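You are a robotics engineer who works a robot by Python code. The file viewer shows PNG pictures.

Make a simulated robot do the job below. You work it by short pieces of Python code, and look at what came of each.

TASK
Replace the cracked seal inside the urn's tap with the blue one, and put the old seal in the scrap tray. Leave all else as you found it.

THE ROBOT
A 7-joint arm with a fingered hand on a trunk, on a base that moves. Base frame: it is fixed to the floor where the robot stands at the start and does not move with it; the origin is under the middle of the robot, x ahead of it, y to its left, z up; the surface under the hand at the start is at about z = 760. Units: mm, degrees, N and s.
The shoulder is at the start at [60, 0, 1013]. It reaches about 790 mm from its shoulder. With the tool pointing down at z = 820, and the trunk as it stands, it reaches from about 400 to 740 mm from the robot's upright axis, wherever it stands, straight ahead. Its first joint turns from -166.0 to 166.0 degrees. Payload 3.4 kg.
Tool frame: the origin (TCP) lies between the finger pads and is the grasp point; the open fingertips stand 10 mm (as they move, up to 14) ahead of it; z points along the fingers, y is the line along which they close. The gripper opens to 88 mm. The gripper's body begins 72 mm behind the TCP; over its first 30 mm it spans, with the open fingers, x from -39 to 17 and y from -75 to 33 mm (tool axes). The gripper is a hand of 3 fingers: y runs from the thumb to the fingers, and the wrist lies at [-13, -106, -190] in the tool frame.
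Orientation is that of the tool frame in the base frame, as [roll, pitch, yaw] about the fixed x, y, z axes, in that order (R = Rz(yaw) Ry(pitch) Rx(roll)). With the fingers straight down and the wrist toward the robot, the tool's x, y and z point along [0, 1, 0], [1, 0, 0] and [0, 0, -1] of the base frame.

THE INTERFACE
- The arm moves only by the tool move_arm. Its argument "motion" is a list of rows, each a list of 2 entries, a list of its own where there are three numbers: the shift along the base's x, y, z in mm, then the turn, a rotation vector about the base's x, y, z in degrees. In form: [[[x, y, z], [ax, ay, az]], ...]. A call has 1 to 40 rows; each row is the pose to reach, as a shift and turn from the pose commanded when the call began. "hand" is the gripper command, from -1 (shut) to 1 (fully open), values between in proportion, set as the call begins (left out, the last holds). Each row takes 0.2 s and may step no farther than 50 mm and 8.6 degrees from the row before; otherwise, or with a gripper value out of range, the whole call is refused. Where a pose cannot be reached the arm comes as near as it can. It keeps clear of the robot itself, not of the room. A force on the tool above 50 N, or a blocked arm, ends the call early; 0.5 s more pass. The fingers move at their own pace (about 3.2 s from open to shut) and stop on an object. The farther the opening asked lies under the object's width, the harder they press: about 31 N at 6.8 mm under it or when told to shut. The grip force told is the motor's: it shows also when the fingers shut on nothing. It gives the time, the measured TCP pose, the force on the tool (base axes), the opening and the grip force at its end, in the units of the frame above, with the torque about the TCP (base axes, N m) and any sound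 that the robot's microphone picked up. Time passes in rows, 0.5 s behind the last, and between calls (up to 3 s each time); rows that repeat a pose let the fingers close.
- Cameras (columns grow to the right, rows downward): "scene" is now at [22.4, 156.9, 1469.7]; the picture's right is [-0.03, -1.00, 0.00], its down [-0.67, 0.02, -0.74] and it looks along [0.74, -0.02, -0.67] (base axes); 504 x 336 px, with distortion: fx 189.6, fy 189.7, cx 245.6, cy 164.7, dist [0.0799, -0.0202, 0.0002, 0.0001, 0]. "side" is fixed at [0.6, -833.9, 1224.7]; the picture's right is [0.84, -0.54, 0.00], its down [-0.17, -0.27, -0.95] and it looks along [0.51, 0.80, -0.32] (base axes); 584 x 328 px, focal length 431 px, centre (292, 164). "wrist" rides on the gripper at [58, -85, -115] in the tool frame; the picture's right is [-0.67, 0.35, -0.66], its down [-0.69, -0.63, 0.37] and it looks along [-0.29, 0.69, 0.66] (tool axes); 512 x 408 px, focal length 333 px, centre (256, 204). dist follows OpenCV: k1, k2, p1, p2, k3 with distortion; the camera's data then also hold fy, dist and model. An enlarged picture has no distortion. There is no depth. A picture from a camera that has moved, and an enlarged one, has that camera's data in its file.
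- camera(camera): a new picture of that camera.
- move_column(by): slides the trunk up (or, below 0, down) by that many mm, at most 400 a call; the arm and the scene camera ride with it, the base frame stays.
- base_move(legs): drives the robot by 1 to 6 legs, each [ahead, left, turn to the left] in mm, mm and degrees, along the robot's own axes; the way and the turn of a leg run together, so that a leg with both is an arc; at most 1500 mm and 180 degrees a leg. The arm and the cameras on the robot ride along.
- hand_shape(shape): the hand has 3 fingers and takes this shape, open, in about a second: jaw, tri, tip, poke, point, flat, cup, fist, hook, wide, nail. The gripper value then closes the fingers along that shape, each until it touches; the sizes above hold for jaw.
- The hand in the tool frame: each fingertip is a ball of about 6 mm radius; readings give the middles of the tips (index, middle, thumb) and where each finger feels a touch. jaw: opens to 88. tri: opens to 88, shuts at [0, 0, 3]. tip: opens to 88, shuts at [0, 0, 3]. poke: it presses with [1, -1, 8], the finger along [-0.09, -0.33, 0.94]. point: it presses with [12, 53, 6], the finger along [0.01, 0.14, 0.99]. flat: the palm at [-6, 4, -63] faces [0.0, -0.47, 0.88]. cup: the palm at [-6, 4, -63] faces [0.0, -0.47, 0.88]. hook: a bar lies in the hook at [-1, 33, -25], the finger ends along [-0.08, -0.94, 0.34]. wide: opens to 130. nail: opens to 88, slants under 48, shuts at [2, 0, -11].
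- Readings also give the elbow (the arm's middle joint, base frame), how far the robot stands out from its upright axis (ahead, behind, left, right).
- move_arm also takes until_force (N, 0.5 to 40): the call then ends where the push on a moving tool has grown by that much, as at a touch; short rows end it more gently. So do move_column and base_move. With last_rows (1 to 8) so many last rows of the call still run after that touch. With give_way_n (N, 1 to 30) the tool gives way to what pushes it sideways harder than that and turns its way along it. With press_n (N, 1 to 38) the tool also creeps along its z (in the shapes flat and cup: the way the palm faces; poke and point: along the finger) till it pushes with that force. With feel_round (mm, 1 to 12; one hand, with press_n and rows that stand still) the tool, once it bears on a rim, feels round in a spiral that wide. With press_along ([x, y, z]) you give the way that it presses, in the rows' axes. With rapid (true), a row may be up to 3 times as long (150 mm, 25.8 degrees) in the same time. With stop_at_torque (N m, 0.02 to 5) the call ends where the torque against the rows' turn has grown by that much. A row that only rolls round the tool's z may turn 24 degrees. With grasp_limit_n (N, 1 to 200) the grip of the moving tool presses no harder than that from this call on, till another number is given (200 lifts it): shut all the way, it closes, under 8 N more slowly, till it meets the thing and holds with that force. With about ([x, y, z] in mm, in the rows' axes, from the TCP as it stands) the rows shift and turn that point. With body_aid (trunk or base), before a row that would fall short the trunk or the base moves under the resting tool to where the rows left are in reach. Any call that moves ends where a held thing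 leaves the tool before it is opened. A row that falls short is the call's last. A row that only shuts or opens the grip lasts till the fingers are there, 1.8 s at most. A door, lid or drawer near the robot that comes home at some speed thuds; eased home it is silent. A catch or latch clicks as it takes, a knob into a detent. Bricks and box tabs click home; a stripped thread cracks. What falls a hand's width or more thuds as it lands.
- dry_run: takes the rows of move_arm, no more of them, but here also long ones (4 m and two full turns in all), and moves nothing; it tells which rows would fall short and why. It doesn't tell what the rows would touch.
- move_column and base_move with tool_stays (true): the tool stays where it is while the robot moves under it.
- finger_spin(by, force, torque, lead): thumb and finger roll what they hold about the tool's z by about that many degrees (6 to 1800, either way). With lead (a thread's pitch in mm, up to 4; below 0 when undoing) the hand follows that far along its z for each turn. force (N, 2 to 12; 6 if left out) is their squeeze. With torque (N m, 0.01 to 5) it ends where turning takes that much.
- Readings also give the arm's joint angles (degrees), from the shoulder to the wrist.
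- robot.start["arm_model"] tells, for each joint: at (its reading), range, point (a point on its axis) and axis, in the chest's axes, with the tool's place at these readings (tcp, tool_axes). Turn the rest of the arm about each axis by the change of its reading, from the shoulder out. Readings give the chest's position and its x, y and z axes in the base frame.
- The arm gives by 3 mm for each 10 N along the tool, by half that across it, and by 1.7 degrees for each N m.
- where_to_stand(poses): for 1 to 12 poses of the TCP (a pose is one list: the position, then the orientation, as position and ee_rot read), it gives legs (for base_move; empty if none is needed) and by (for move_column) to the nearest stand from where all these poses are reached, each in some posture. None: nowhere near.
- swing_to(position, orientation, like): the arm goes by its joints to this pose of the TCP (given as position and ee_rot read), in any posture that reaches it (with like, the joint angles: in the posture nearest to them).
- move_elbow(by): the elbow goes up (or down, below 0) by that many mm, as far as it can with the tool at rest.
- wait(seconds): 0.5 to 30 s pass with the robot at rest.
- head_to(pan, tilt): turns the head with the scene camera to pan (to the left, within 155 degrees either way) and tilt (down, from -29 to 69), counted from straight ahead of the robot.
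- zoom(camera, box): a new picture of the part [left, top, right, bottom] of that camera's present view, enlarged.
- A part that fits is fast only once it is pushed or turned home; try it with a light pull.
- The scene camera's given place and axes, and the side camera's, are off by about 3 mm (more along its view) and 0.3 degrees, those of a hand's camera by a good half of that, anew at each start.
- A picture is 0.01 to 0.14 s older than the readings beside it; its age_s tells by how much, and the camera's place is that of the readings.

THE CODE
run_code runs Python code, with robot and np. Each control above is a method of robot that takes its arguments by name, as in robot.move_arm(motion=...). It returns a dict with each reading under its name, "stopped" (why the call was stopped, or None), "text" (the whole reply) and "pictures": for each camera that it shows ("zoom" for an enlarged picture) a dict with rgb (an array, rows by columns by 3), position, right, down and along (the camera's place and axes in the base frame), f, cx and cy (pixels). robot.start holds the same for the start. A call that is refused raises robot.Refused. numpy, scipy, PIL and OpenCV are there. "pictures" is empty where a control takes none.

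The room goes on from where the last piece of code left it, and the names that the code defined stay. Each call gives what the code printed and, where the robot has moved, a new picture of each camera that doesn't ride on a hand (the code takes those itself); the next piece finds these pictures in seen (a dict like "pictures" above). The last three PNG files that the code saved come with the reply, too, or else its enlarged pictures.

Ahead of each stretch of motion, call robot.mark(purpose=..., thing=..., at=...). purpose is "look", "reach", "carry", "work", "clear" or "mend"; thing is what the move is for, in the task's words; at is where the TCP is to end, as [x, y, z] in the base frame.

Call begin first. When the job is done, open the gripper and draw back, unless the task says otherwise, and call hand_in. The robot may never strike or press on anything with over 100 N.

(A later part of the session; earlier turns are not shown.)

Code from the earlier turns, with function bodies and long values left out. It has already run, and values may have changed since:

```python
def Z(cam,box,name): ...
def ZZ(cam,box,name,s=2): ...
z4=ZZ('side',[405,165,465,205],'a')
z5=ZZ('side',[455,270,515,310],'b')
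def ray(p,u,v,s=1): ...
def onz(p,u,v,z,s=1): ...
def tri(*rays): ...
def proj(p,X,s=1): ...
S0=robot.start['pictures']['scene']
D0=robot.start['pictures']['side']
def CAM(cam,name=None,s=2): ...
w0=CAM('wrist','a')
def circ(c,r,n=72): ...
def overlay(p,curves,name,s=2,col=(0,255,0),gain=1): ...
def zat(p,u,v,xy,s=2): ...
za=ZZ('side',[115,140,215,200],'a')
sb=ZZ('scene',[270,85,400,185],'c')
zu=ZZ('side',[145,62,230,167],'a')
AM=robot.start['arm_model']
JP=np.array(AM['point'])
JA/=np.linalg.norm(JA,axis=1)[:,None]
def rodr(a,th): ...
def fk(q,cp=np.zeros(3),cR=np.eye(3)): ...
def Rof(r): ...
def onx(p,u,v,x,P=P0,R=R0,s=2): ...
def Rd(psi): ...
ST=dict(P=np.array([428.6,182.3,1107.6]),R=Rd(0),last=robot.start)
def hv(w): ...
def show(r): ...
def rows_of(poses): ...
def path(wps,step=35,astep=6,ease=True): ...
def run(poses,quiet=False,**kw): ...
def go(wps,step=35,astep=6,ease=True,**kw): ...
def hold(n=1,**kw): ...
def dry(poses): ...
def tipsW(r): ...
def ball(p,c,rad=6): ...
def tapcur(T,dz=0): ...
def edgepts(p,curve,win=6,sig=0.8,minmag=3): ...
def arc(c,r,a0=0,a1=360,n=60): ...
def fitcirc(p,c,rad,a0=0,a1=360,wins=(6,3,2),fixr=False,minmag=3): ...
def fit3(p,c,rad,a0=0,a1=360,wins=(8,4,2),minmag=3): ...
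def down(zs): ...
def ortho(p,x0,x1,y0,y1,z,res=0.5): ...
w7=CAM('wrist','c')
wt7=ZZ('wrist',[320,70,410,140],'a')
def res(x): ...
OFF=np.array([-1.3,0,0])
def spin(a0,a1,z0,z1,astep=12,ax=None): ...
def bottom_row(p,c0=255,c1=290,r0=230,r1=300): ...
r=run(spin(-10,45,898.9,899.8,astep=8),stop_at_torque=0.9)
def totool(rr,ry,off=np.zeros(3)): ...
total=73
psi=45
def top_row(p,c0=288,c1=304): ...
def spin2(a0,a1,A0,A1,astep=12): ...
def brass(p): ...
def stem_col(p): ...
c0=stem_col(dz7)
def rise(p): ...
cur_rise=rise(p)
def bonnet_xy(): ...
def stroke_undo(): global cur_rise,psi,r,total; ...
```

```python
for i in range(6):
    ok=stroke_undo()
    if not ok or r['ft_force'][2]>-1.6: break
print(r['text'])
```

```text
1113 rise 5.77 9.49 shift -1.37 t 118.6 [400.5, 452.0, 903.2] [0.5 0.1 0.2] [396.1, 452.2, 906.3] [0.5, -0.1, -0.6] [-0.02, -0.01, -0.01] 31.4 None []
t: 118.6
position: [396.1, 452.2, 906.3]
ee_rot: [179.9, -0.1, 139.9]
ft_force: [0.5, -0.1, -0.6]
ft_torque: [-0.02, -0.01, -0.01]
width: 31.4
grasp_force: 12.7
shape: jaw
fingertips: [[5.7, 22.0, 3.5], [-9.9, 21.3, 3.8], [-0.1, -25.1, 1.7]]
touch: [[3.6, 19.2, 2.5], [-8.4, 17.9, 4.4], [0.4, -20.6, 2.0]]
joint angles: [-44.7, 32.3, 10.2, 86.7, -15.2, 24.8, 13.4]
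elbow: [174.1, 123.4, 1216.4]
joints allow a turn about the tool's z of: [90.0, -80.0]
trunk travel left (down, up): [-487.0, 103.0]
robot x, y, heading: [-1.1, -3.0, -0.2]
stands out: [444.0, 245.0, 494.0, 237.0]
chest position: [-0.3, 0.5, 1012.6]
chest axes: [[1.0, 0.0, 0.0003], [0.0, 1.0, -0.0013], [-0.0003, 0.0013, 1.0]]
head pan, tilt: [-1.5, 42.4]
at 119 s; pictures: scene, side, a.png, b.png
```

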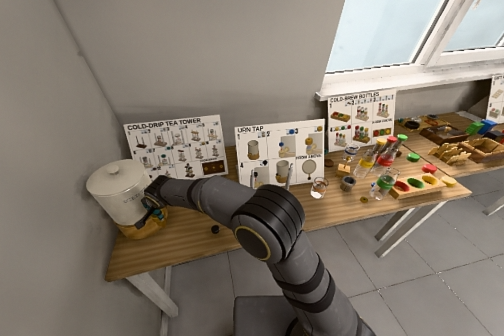

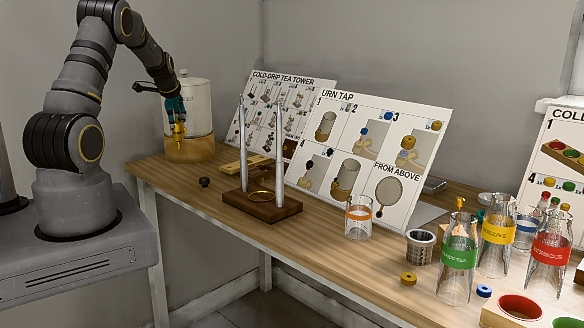

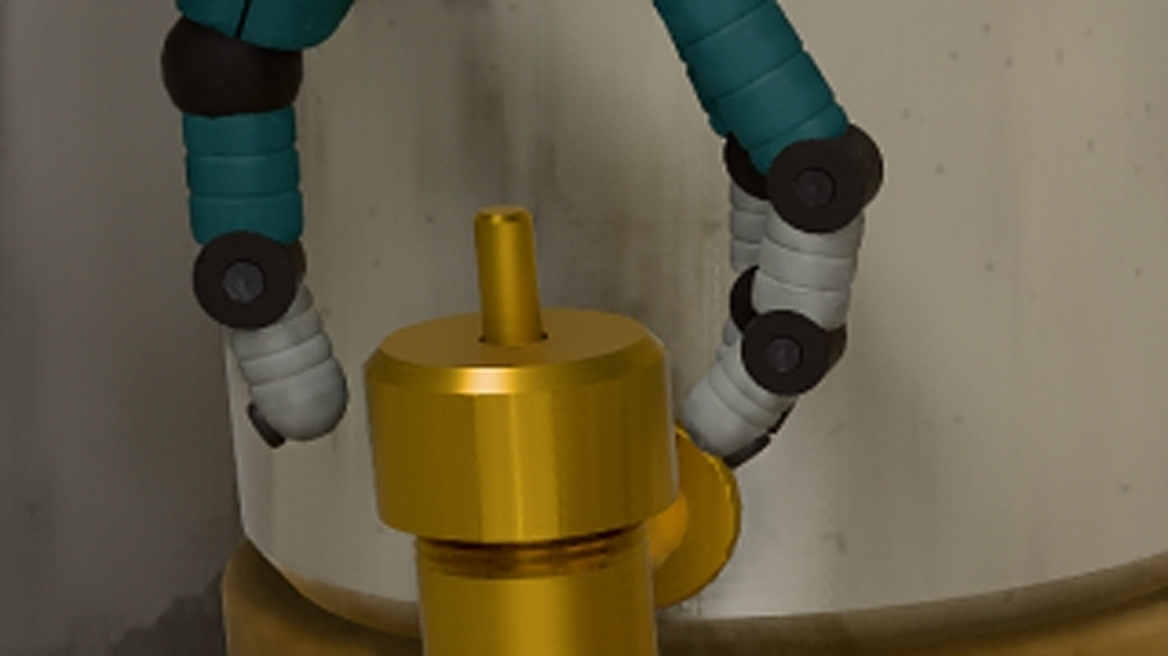

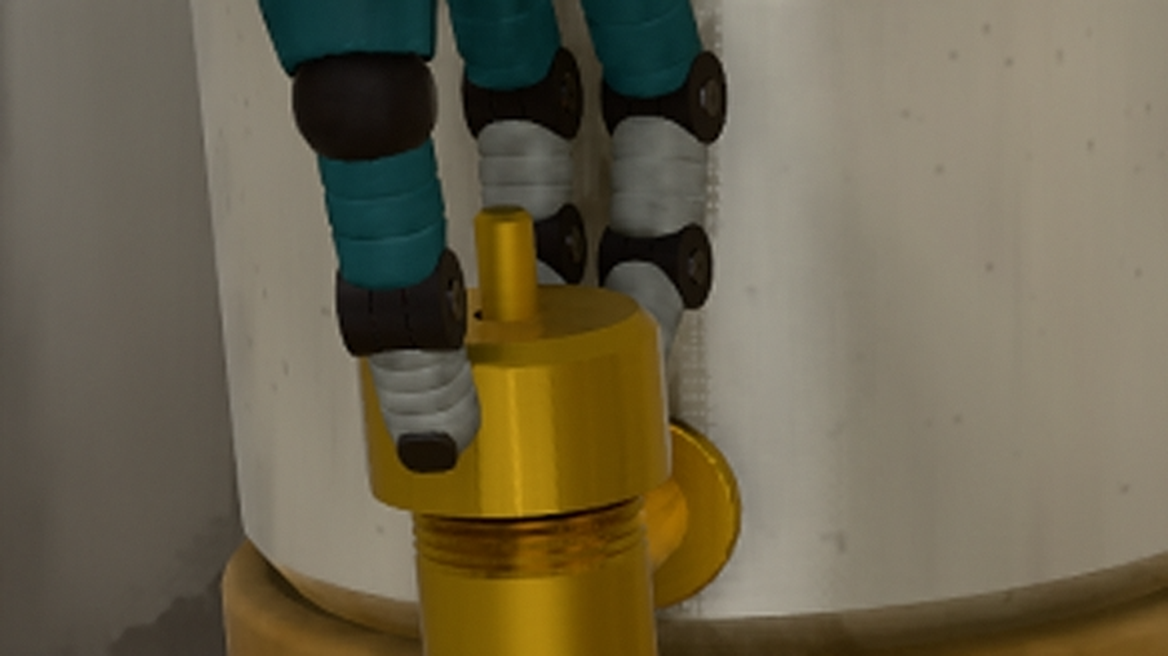

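```python
def chain(*segs):
    sv=dict(ST); out=[]
    for wps,kw in segs:
        p=path(wps,**kw); out+=p; ST['P'],ST['R']=p[-1]
    ST.update(sv); return out
BS=np.array([400.,350.])
robot.mark(purpose='carry',thing='tap bonnet',at=[*BS,778])
P=ST['P'].copy()
r=run(chain(([P+[0.4,0,50]],dict(step=5,ease=False))),until_force=8)
dz10=ZZ('side',[158,100,202,134],'a')
w10=CAM('wrist','b')
```

```text
| {'t': 121.2, 'stopped': None, 'position': [398.4, 452.4, 956.5], 'ee_rot': [179.9, 0.0, 139.9], 'ft_force': [-0.1, 0.2, -1.3], 'ft_torque': [0.01, 0.0, 0.01], 'width': 29.8, 'grasp_force': 18.3, 'fingertips': [[5.7, 22.0, 3.5], [-8.9, 21.3, 3.9], [-0.4, -24.1, 3.8]]}
| touch: [[4.0, 18.0, 2.5], [-8.1, 18.3, 3.6], [0.5, -19.9, 2.2]] ; joint angles: [-43.1, 28.7, 12.2, 82.9, -13.3, 32.2, 11.0] ; joints allow a turn about the tool's z of: [80.0, -70.0]
at 121 s; pictures: scene, side, a.png, b.png
```

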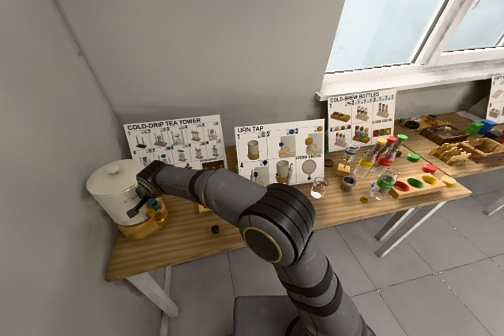

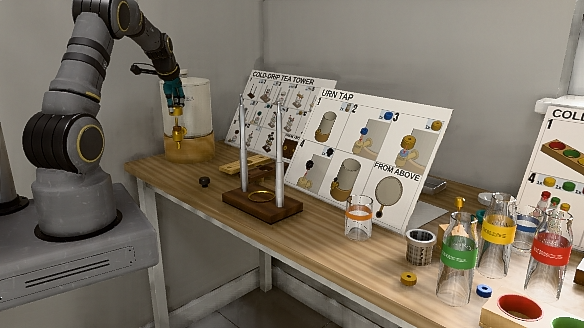

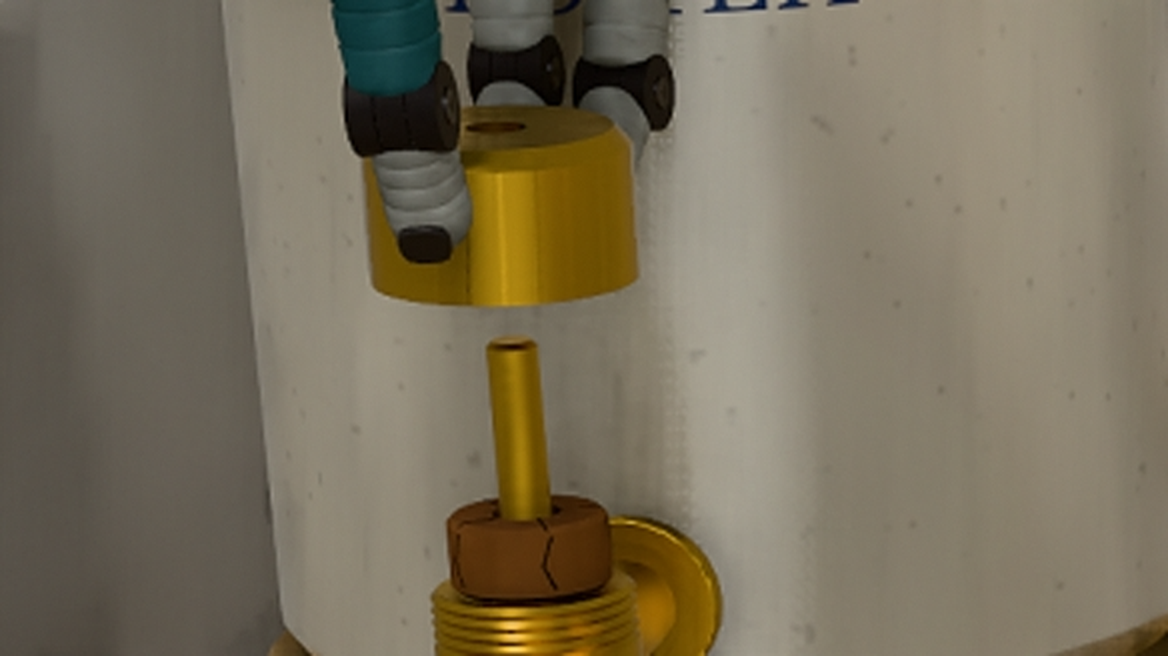

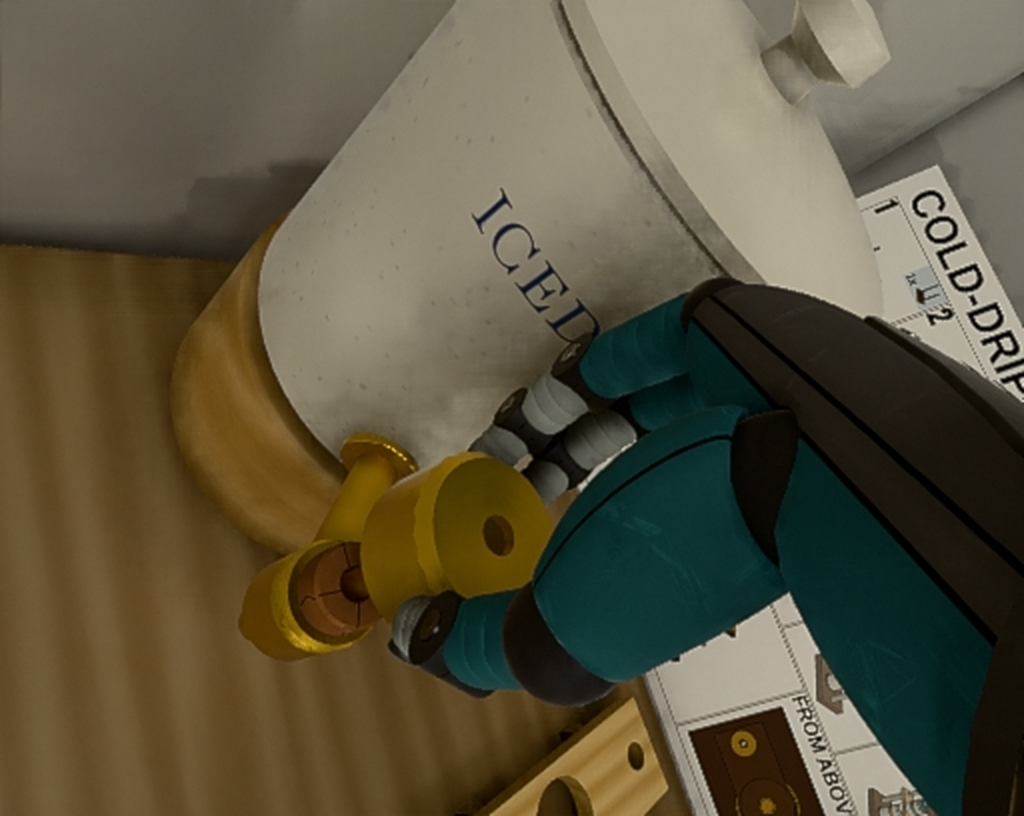

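```python
ps=path([([396,410,955],Rd(44)),([398,362,890],Rd(30)),([*BS,792],Rd(20))],step=35)
dry(ps)
r=run(ps)
dzz=r['position'][2]-778
r=run(down([dzz*0.35,dzz*0.6]+list(np.arange(dzz-3,dzz+7,0.8))),until_force=2.5)
u,v=proj(D0,ST['P'])
dz11=ZZ('side',[u-22,v-13,u+22,v+17],'b')
wz11=ZZ('wrist',[150,185,380,365],'a')
```

```text
every row is in reach
fingertips at the last pose, as now bent (base frame): [[419.0, 363.0, 787.0], [424.0, 349.0, 786.0], [378.0, 342.0, 787.0]]
| {'t': 123.6, 'stopped': None, 'position': [398.8, 349.8, 791.4], 'ee_rot': [179.9, 0.2, 109.8], 'ft_force': [-0.4, 0.3, -0.6], 'ft_torque': [-0.02, -0.02, 0.0], 'width': 29.8, 'grasp_force': 18.1, 'fingertips': [[5.7, 22.0, 3.5], [-8.9, 21.3, 3.9], [0.2, -24.2, 1.8]]}
| touch: [[4.5, 19.1, 2.5], [-8.7, 17.8, 3.8], [0.6, -20.9, 2.5]] ; joint angles: [-75.3, 37.9, -28.1, 109.0, -37.4, 7.7, 73.1] ; joints allow a turn about the tool's z of: [120.0, -30.0]
| {'t': 125.8, 'stopped': "stopped in row 9: the force on the tool changed by as much as was asked; the commanded pose now lies on the row's line, as far along as the tool got", 'position': [400.2, 351.0, 778.8], 'ee_rot': [179.9, 0.2, 109.9], 'ft_force': [-0.6, -0.4, -0.2], 'ft_torque': [0.0, -0.01, 0.0], 'width': 29.8, 'grasp_force': 17.7, 'fingertips': [[5.7, 22.0, 3.5], [-9.2, 21.6, 3.9], [0.2, -24.2, 1.8]]}
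| touch: [[4.1, 18.7, 3.8], [-8.6, 17.9, 3.5], [0.0, -20.5, 2.3]] ; joint angles: [-76.3, 40.6, -29.4, 108.5, -36.9, 5.6, 74.2] ; joints allow a turn about the tool's z of: [120.0, -30.0] ; stopped in row 9: the force on the tool changed by as much as was asked; the commanded pose now lies on the row's line, as far along as the tool got
at 126 s; pictures: scene, side, b.png, a.png
```

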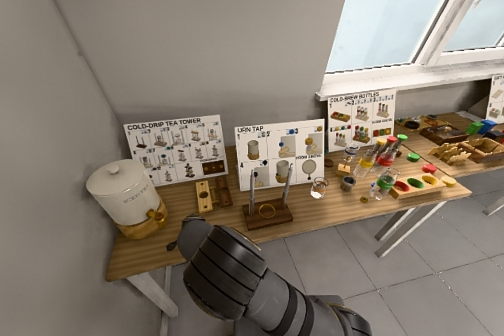

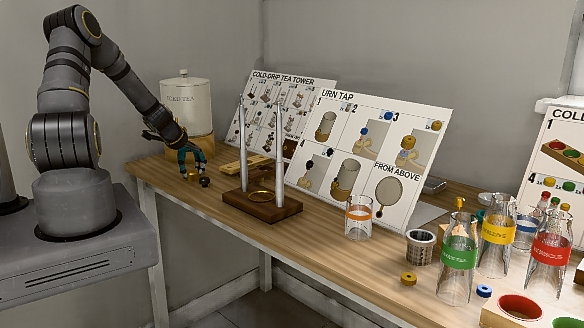

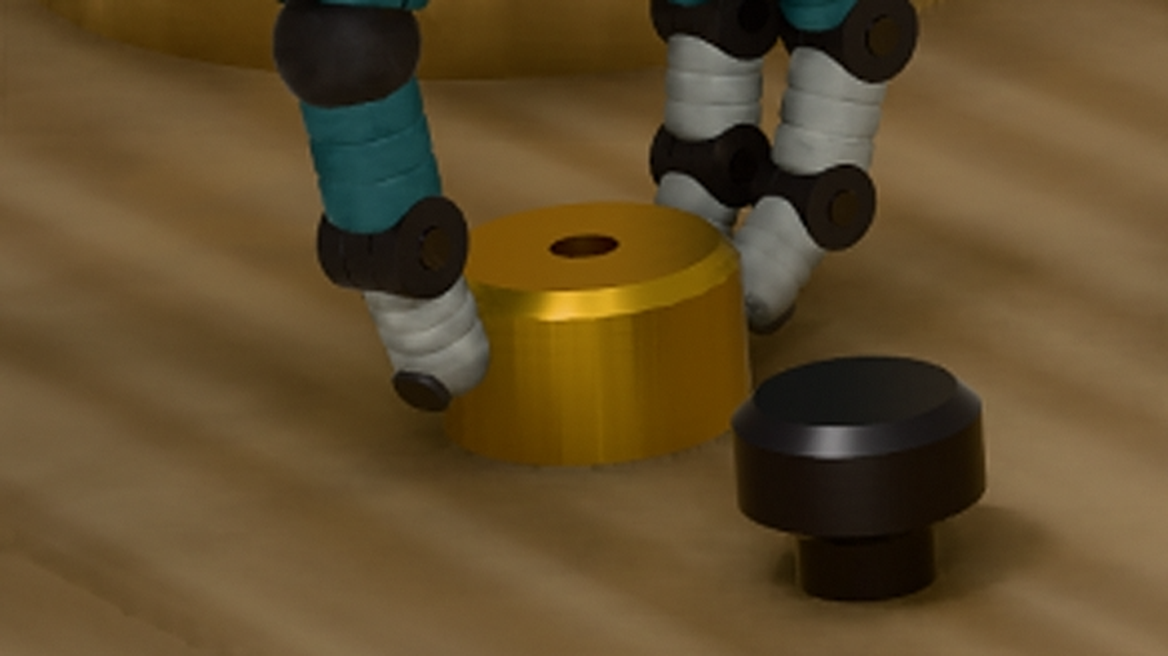

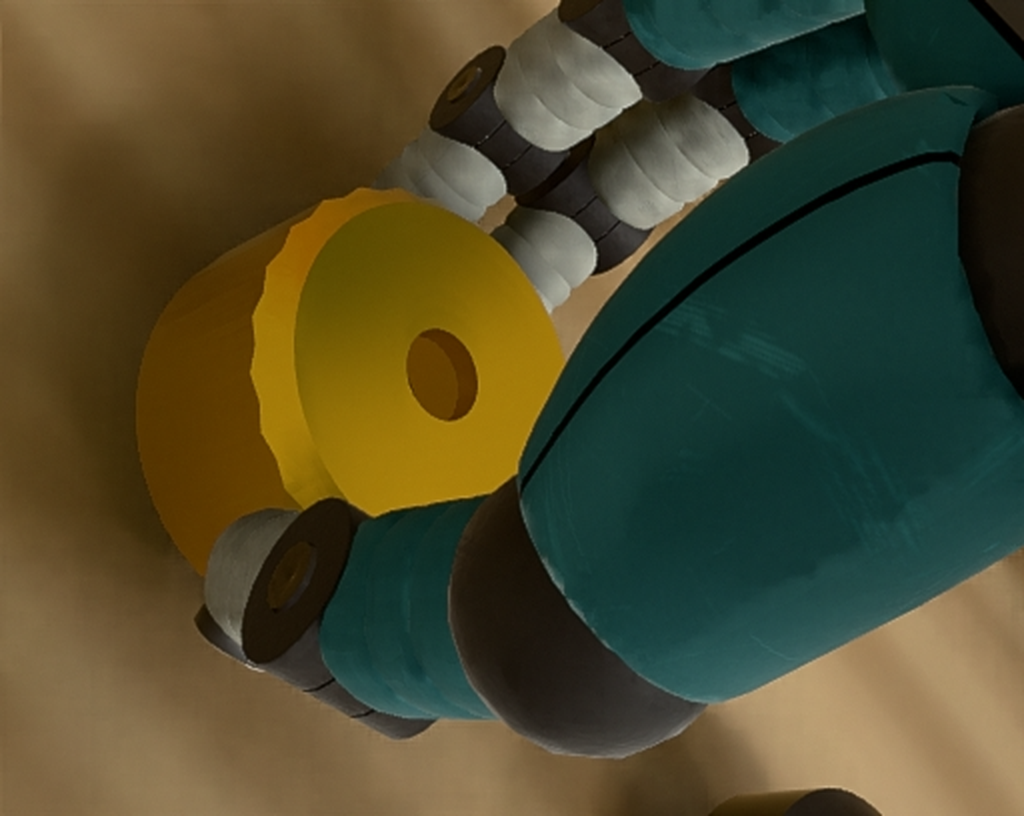

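```python
r11=r
robot.mark(purpose='clear',thing='tap bonnet',at=[400,351,830])
P=ST['P'].copy()
r=run([(P-[0,0,0.5],ST['R'])],hand=hv(52),quiet=True)
robot.mark(purpose='reach',thing='cracked seal',at=[398.3,451.8,899])
ps=path([P+[0,0,45],([399,368,905],Rd(14)),([398.3,425,950],Rd(8)),([398.3,451.8,918],Rd(6))],step=35)
r=run(ps); r12=r
wz12=ZZ('wrist',[120,185,350,365],'a')
dz12=ZZ('side',[158,108,202,138],'b')
print(fitcirc(wz12,[398,451,900],11.5,wins=(10,4,2)))
```

```text
| {'t': 129.5, 'stopped': None, 'position': [397.6, 450.2, 920.1], 'ee_rot': [-179.9, 0.0, 96.0], 'ft_force': [-0.3, 0.3, -0.1], 'ft_torque': [0.01, 0.04, 0.02], 'width': 53.1, 'grasp_force': 0.1, 'fingertips': [[5.5, 31.9, 2.7], [-9.8, 31.9, 3.5], [0.0, -32.7, 3.5]]}
| joint angles: [-72.2, 38.7, -16.8, 75.1, -26.0, 48.1, 69.5] ; joints allow a turn about the tool's z of: [40.0, -120.0]
(array([397.85, 452.18, 900.  ]), 12.27, 0.03, 49)
at 129 s; pictures: scene, side, a.png, b.png
```

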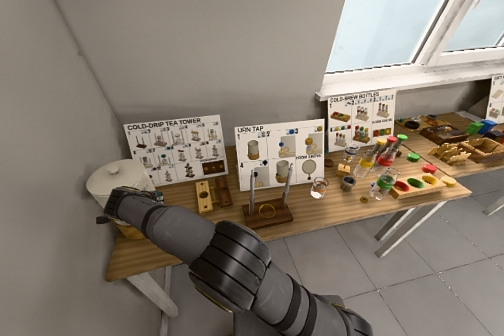

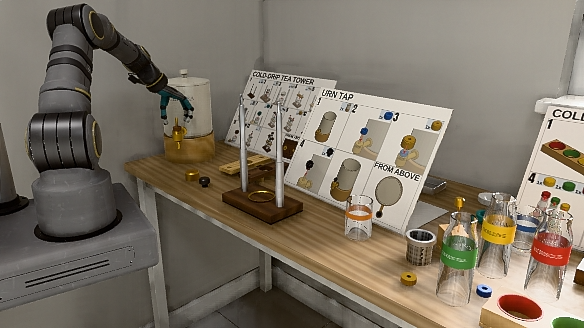

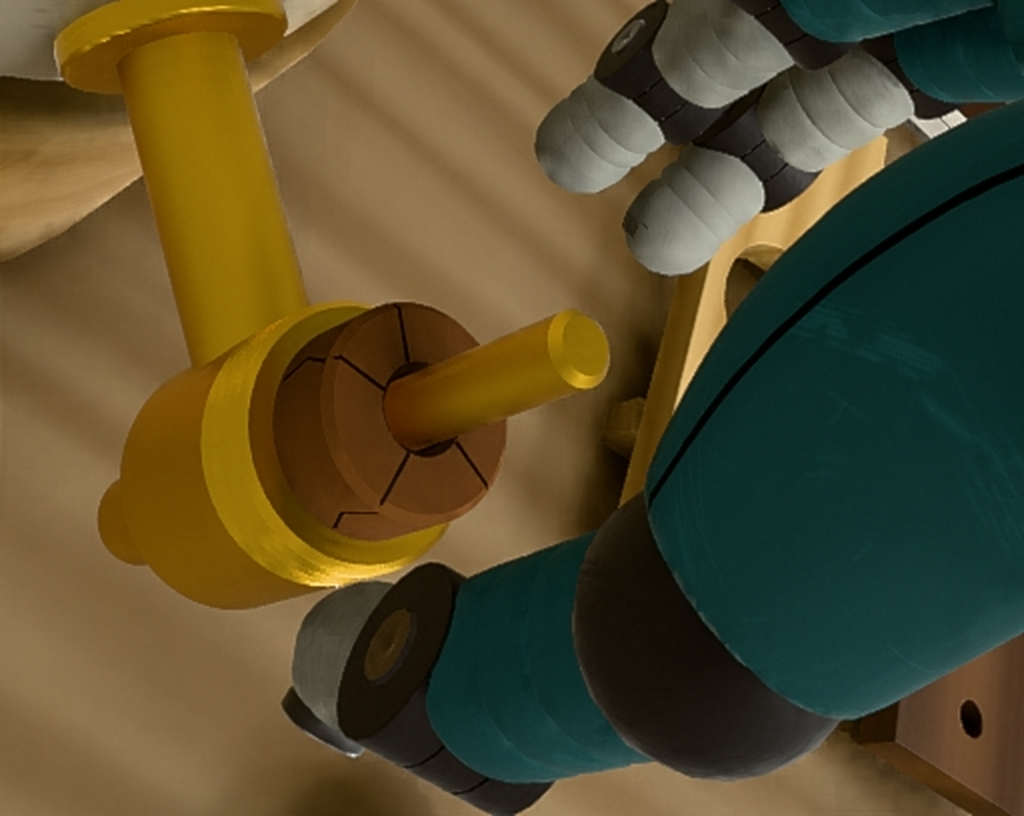

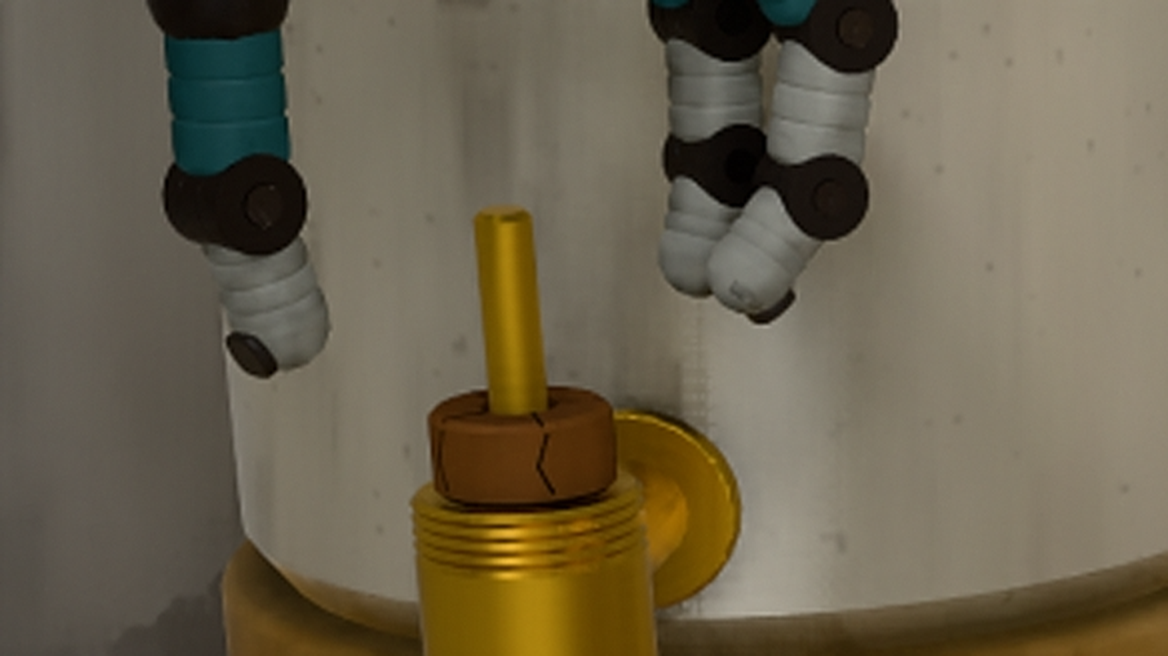

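```python
r=go([ST['P']+[1.1,2.3,-20.3]],step=10,hand=hv(36),grasp_limit_n=12)
r=hold(2,hand=-1,grasp_limit_n=12); r13=r
wz13=ZZ('wrist',[150,185,380,365],'a')
dz13=ZZ('side',[158,108,202,138],'b')
```

```text
| {'t': 130.8, 'stopped': None, 'position': [397.4, 453.4, 897.4], 'ee_rot': [-180.0, 0.0, 96.0], 'ft_force': [0.0, 0.7, 0.1], 'ft_torque': [0.0, 0.01, 0.01], 'width': 36.2, 'grasp_force': 0.0, 'fingertips': [[5.0, 23.0, 2.5], [-9.0, 23.8, 4.0], [0.2, -24.4, 1.4]]}
| joint angles: [-72.5, 41.0, -17.1, 75.6, -26.5, 45.7, 71.3] ; joints allow a turn about the tool's z of: [40.0, -120.0]
| {'t': 132.8, 'stopped': None, 'position': [397.3, 453.6, 899.2], 'ee_rot': [-180.0, -0.1, 96.0], 'ft_force': [1.2, 1.3, 0.4], 'ft_torque': [-0.01, -0.01, 0.01], 'width': 19.1, 'grasp_force': 8.5, 'fingertips': [[5.0, 13.9, 3.0], [-9.9, 15.2, 3.9], [1.5, -15.8, 2.2]]}
| mean force: [0.06, 0.18, 0.36] ; touch: [[2.7, 10.0, 2.9], [-7.5, 12.4, 5.0], [-1.4, -12.3, 1.2]] ; joint angles: [-72.5, 41.0, -17.0, 75.6, -26.5, 45.7, 71.3] ; joints allow a turn about the tool's z of: [40.0, -120.0]
at 133 s; pictures: scene, side, a.png, b.png
```

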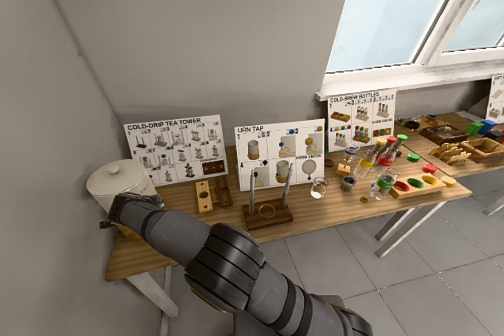

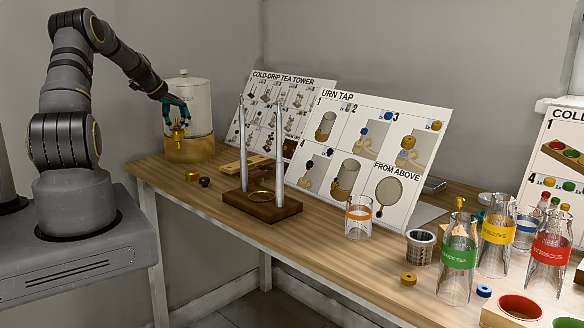

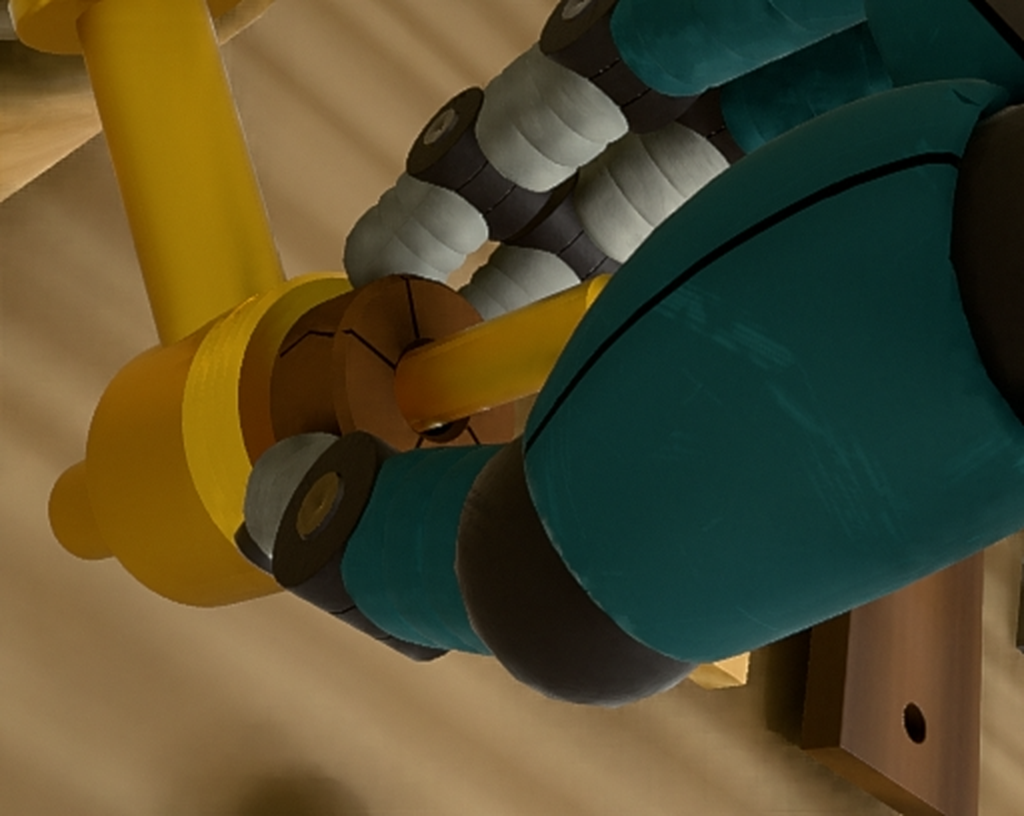

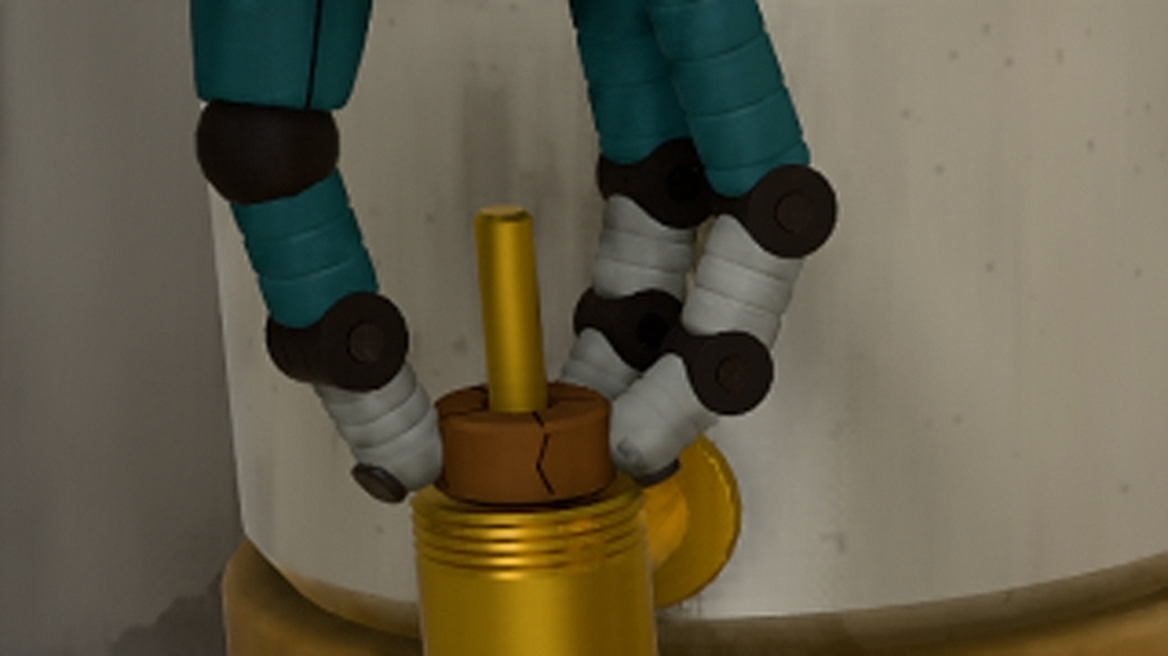

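```python
sR=ZZ('scene',[305,128,425,208],'a')
dR=ZZ('side',[395,170,584,315],'b')
dR2=ZZ('side',[430,85,584,230],'c')
```

```text
at 133 s; pictures: a.png, b.png, c.png
```

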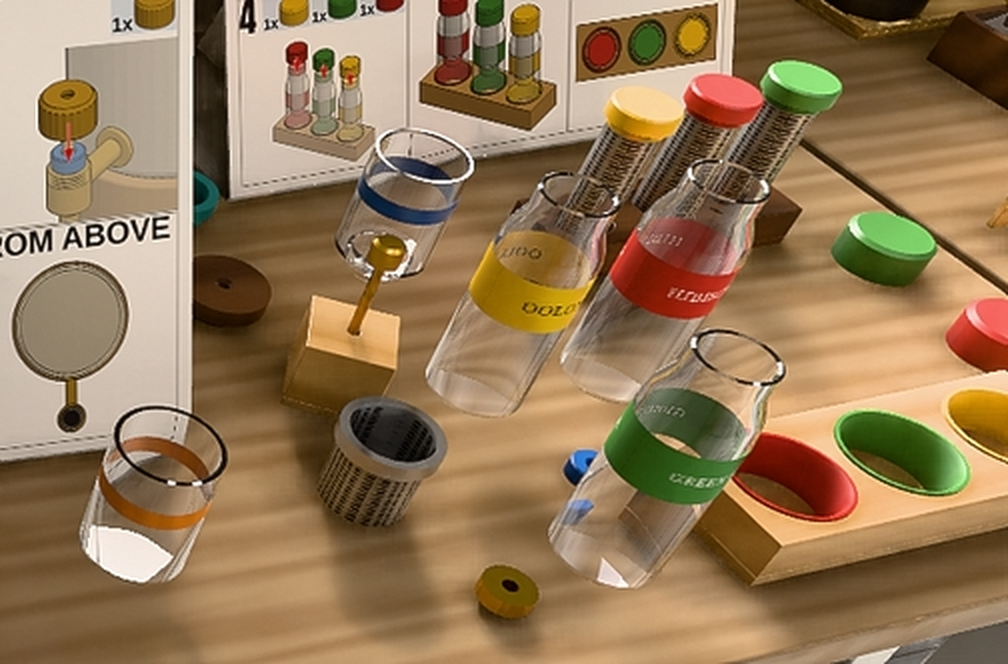

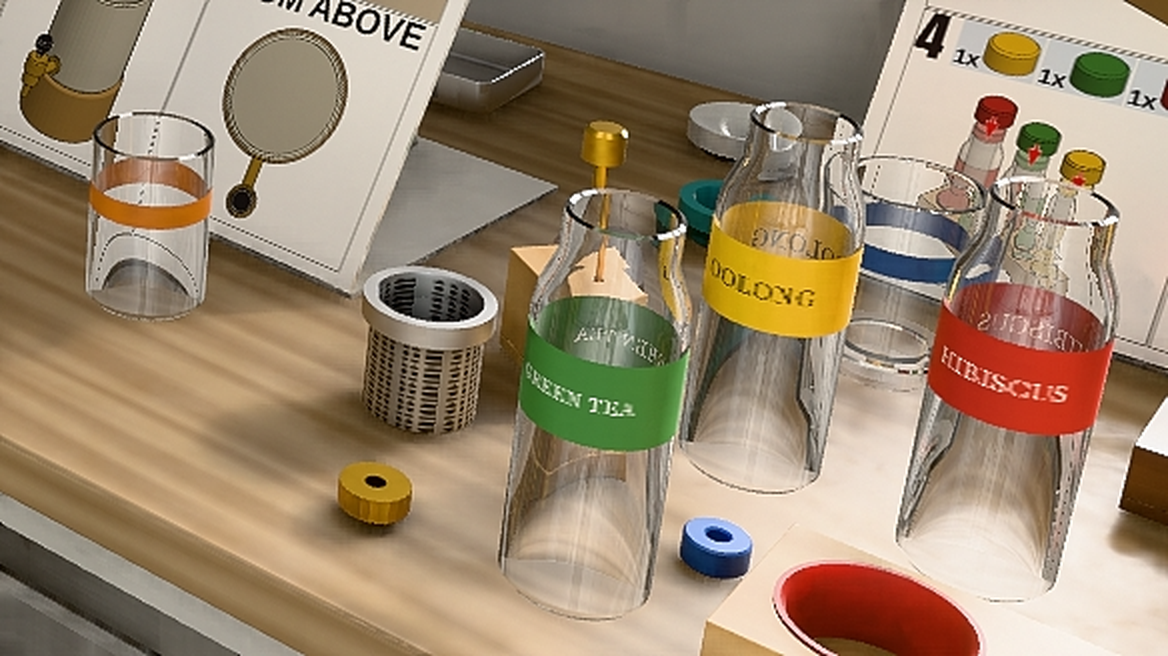

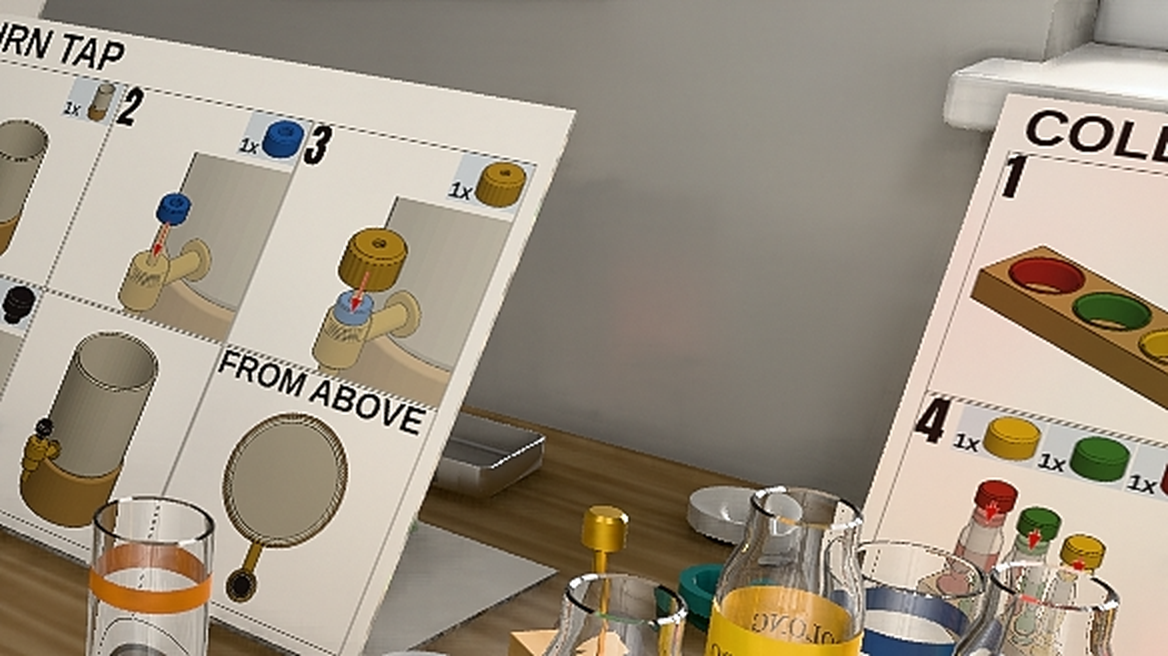

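```python
pairs=dict(green=((627,214),(737,357)),yellow=((807,122),(579,194)),red=((1055,201),(728,181)),pin=((605,127),(388,244)),filt=((431,295),(390,430)),oglass=((154,135),(171,444)),bglass=((918,180),(424,156)),nut=((375,481),(511,586)),seal=((717,535),(584,461)),rackc=((706,622),(779,549)))
OB={}
for n,(a,b) in pairs.items():
    x,e=tri(ray(dR,*a,2),ray(sR,*b,2)); OB[n]=x; print(n,x,e)
print('card2 TL',tri(ray(dR2,1007,94,2),ray(sb,466,87,2)))
print('card2 BL',onz(sR,230,203,762,2),'BR',onz(sR,731,100,762,2),onz(dR,1165,372,762,2))
print('sill',tri(ray(dR2,950,75,2),ray(sb,414,76,2)),tri(ray(dR2,948,123,2),ray(sb,414,108,2)))
print('card TR',tri(ray(dR2,575,110,2),ray(sb,446,222,2)))
print('card foot',onz(dR,557,188,763,2),onz(dR,420,137,763,2),onz(dR,355,293,761,2))
print('wedge',onz(wt7,65,587,763,2),onz(w7,594,205,763,2))
print('tray rim',zat(z4,545,385,[909,-123]),zat(z4,768,272,[981,-110]))
print('rack',onz(z5,535,610,795,2),onz(z5,855,258,795,2))
print('edge',onz(dR,0,440,761,2),onz(dR,380,650,761,2),onz(sR,1000,600,761,2))
print('rodR',tri(ray(D0,279.5,102.5),ray(seen['scene'],290.5,163.5)), tri(ray(zu,1155,248,2),ray(w0,732,727,2)))
print(r13['text'])
```

```text
green [ 573.8  -452.28  917.62] [0.02, 0.02]
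yellow [ 703.3  -438.73  918.42] [0.08, 0.08]
red [ 713.16 -529.04  918.02] [0.19, 0.19]
pin [ 707.31 -346.45  881.13] [0.44, 0.44]
filt [ 620.18 -333.53  817.97] [0.14, 0.14]
oglass [ 584.97 -190.22  848.76] [0.05, 0.05]
bglass [ 820.6  -426.3   857.91] [1.07, 1.07]
nut [ 540.66 -380.28  778.67] [0.11, 0.11]
seal [ 633.68 -471.03  772.4 ] [0.75, 0.75]
rackc [ 547.36 -521.13  798.52] [0.58, 0.58]
card2 TL (array([1036.47, -318.14, 1027.65]), [0.01, 0.01])
card2 BL [ 892.46 -354.52  762.  ] BR [1008.32 -784.16  762.  ] [ 931.72 -496.29  762.  ]
sill (array([1052.97, -279.04, 1029.98]), [0.43, 0.43]) (array([1048.72, -284.59, 1004.75]), [0.32, 0.32])
card TR (array([ 812.53, -227.24, 1028.28]), [0.1, 0.1])
card foot [ 857.72 -218.52  763.  ] [ 847.72 -129.48  763.  ] [ 676.5  -241.88  761.  ]
wedge [800.2  117.69 763.  ] [793.83 200.02 763.  ]
tray rim [ 908.44 -122.28  780.77] [ 980.48 -109.29  781.53]
rack [ 553.58 -518.21  795.  ] [ 631.64 -500.85  795.  ]
edge [ 448.74 -253.47  761.  ] [ 482.18 -439.41  761.  ] [ 537.76 -658.85  761.  ]
rodR (array([ 494.78,   -6.52, 1040.57]), [0.04, 0.04]) (array([ 493.45,   -4.3 , 1041.32]), [1.21, 1.21])
t: 132.8
position: [397.3, 453.6, 899.2]
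ee_rot: [-180.0, -0.1, 96.0]
ft_force: [1.2, 1.3, 0.4]
mean force: [0.06, 0.18, 0.36]
ft_torque: [-0.01, -0.01, 0.01]
width: 19.1
grasp_force: 8.5
shape: jaw
fingertips: [[5.0, 13.9, 3.0], [-9.9, 15.2, 3.9], [1.5, -15.8, 2.2]]
touch: [[2.7, 10.0, 2.9], [-7.5, 12.4, 5.0], [-1.4, -12.3, 1.2]]
joint angles: [-72.5, 41.0, -17.0, 75.6, -26.5, 45.7, 71.3]
elbow: [128.0, 183.4, 1190.0]
joints allow a turn about the tool's z of: [40.0, -120.0]
trunk travel left (down, up): [-487.0, 103.0]
robot x, y, heading: [-1.1, -3.0, -0.2]
stands out: [446.0, 245.0, 519.0, 237.0]
chest position: [-0.5, 0.7, 1012.6]
chest axes: [[1.0, 0.0, 0.0005], [0.0, 1.0, -0.0014], [-0.0005, 0.0014, 1.0]]
head pan, tilt: [-1.5, 42.4]
at 133 s; pictures: none, as the robot has not moved
```

```python
print('platform FL',tri(ray(za,100,470,2),ray(S0,235,296.5)))
cp0=np.array(robot.start['chest position'])
J5=JA[4];J3=JA[2]
SPH=[]  # (link index, point in chest frame at Q0, radius)
def add(l,p,r_): SPH.append((l,np.array(p,float),r_))
add(0,JP[1]+[0,0,-150],88);add(0,JP[1]+[0,0,-80],72)
for s_ in (-25,25): add(0,JP[1]+s_*JA[1],68)
for t in (80,120,160,200): add(2,JP[1]+t*J3+(JP[3]-JP[1]-261*J3)*max(0,t-140)/120,50)
for s_ in (-20,20): add(2,JP[3]+s_*JA[3],55)
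for t,r_ in ((-240,45),(-200,42),(-165,40),(-130,38),(-95,36),(-60,35),(-30,35)): add(4 if t>-220 else 3,JP[5]+t*J5,r_)
for s_ in (-14,14): add(4,JP[5]+s_*JA[5],39)
for t,r_ in ((40,34),(70,36),(95,38)): add(6,JP[5]+t*JA[6],r_)
HAND=[((0,-20,2),9),((0,-28,-17),10),((0,-33,-32),9),((0,-37,-47),11),((0,-36,-68),15),((-5,-42,-100),22),((-8,-15,-90),18),((-30,-30,-83),10),((-15,22,-72),12),((9,18,-72),12),((-15,5,-82),14),((5,3,-82),14),((-13,33,-51),9),((9,25,-51),9),((-12,42,-31),10),((8,32,-32),10),((-10,32,-9),9),((6,28,-12),9),((-9,20,3),8),((5,20,3),8),((62,-97,-127),21),((62,-108,-146),8),((32,-85,-125),13)]
TA=np.array(AM['tool_axes']).T
for p_,r_ in HAND: add(6,np.array(AM['tcp'])+TA@np.array(p_),r_)
SL=np.array([s_[0] for s_ in SPH]);SP=np.array([s_[1] for s_ in SPH]);SR=np.array([s_[2] for s_ in SPH])
def spheres(q,cp,cR):
    P,R,fr=fk(q,cp,cR); X=np.zeros_like(SP)
    for l in set(SL): X[SL==l]=SP[SL==l]@fr[l][0].T+fr[l][1]
    return P,R,X
def sph_r(r): return spheres(r['joint angles'],r['chest position'],np.array(r['chest axes']).T)
_,_,X=sph_r(r13)
dn=CAM('side');sn=CAM('scene')
overlay(dn,[ball(dn,x,r_) for x,r_ in zip(X,SR)],'a');overlay(sn,[ball(sn,x,r_) for x,r_ in list(zip(X,SR))[4:]],'b')
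_,_,X=sph_r(robot.start)
overlay(S0,[ball(S0,x,r_) for x,r_ in list(zip(X,SR))[8:]],'c')
```

```text
platform FL (array([170.78, 181.16, 853.07]), [2.08, 2.08])
at 133 s; pictures: a.png, b.png, c.png
```

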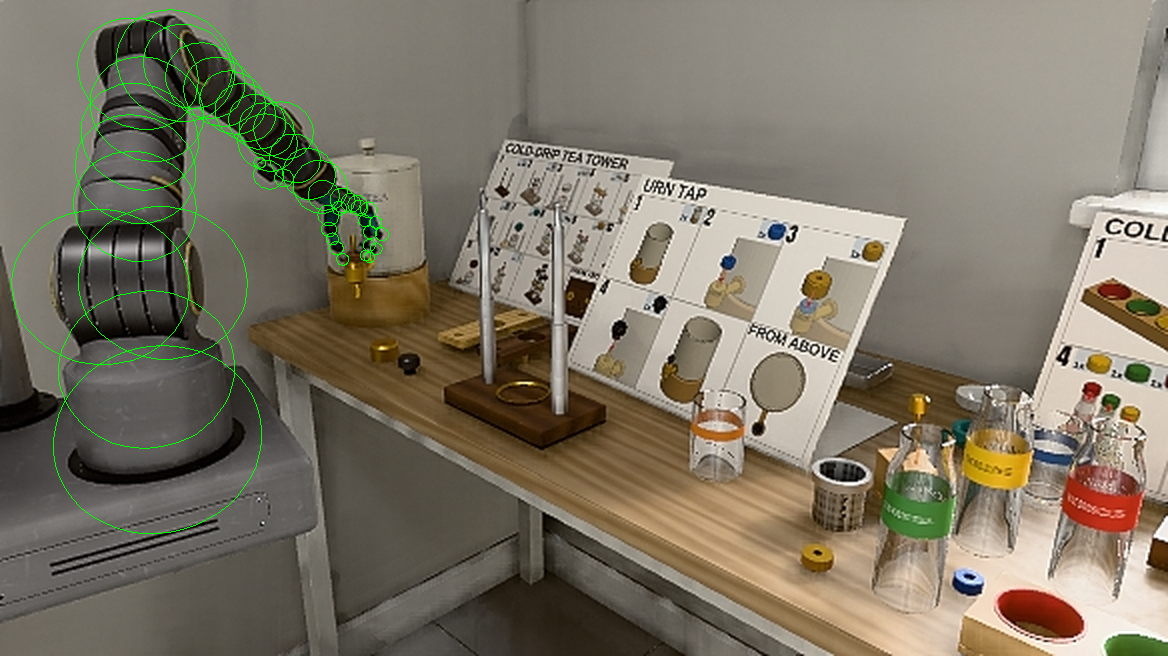

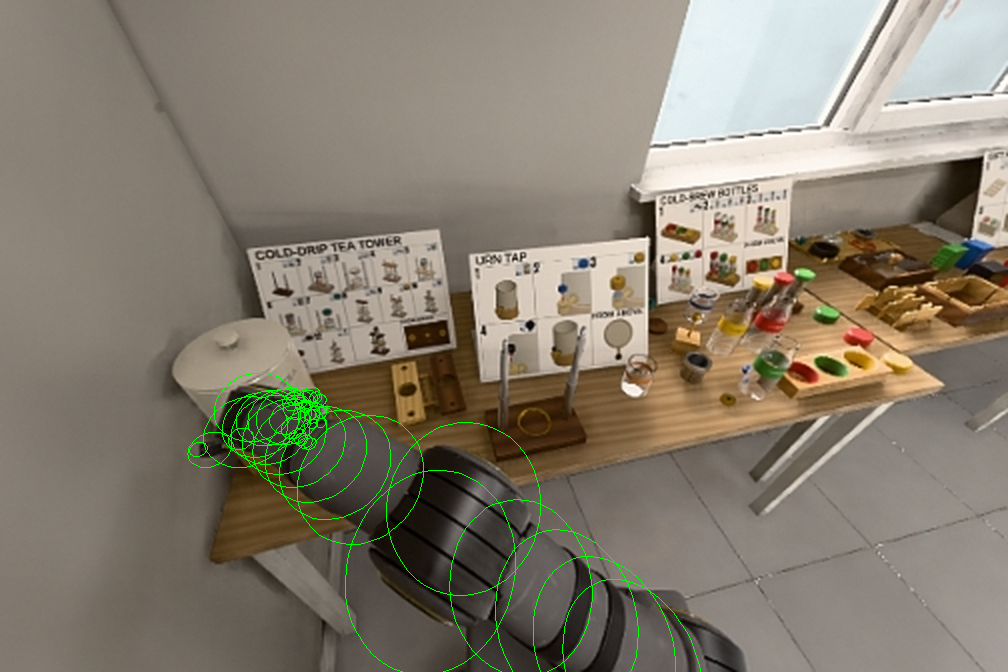

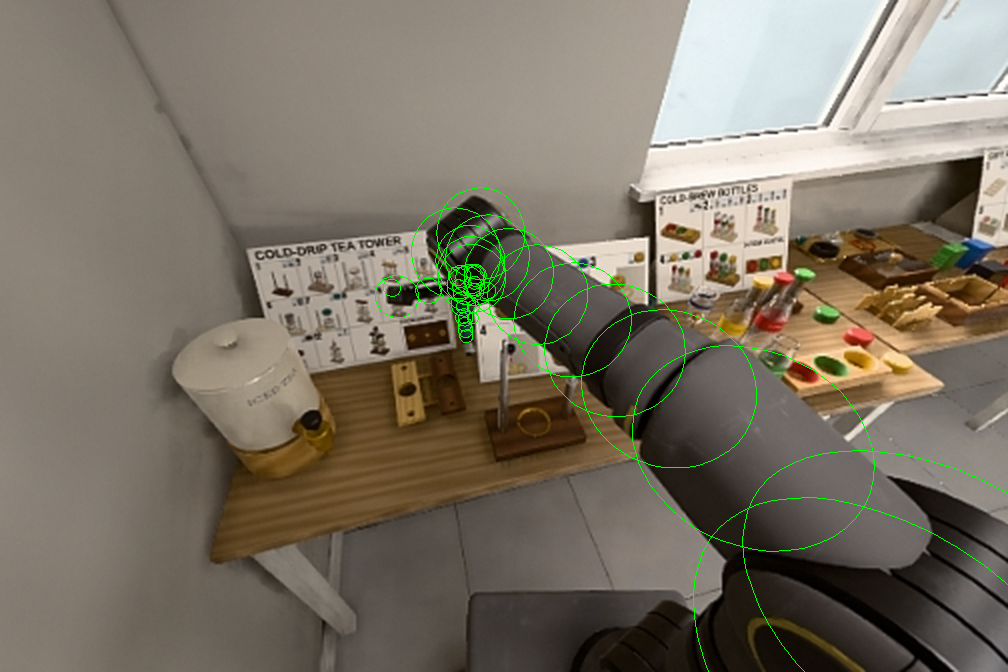

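```python
dp=ZZ('side',[0,170,230,328],'a')
def ony(p,u,v,y,s=2):
    o,d=ray(p,u,v,s); return o+d*(y-o[1])/d[1]
print(onz(S0,342,297,853),onz(dn,310,472,853,2),onz(dn,0,530,853,2))
for y in (-90,-100): print(ony(dn,316,520,y),ony(dn,0,620,y),ony(dn,0,655,y))
print(ony(dn,0,655,0),ony(dn,0,655,180))
```

```text
[ 168.06 -104.54  853.  ] [ 163.07 -122.28  853.  ] [-70.45 -86.09 853.  ]
[170.84 -90.   784.63] [-84.65 -90.   776.35] [-90.53 -90.   744.64]
[ 168.55 -100.    790.55] [ -83.51 -100.    782.38] [ -89.31 -100.    751.1 ]
[-101.56    0.    686.57] [-123.61  180.    570.41]
at 133 s; pictures: a.png
```

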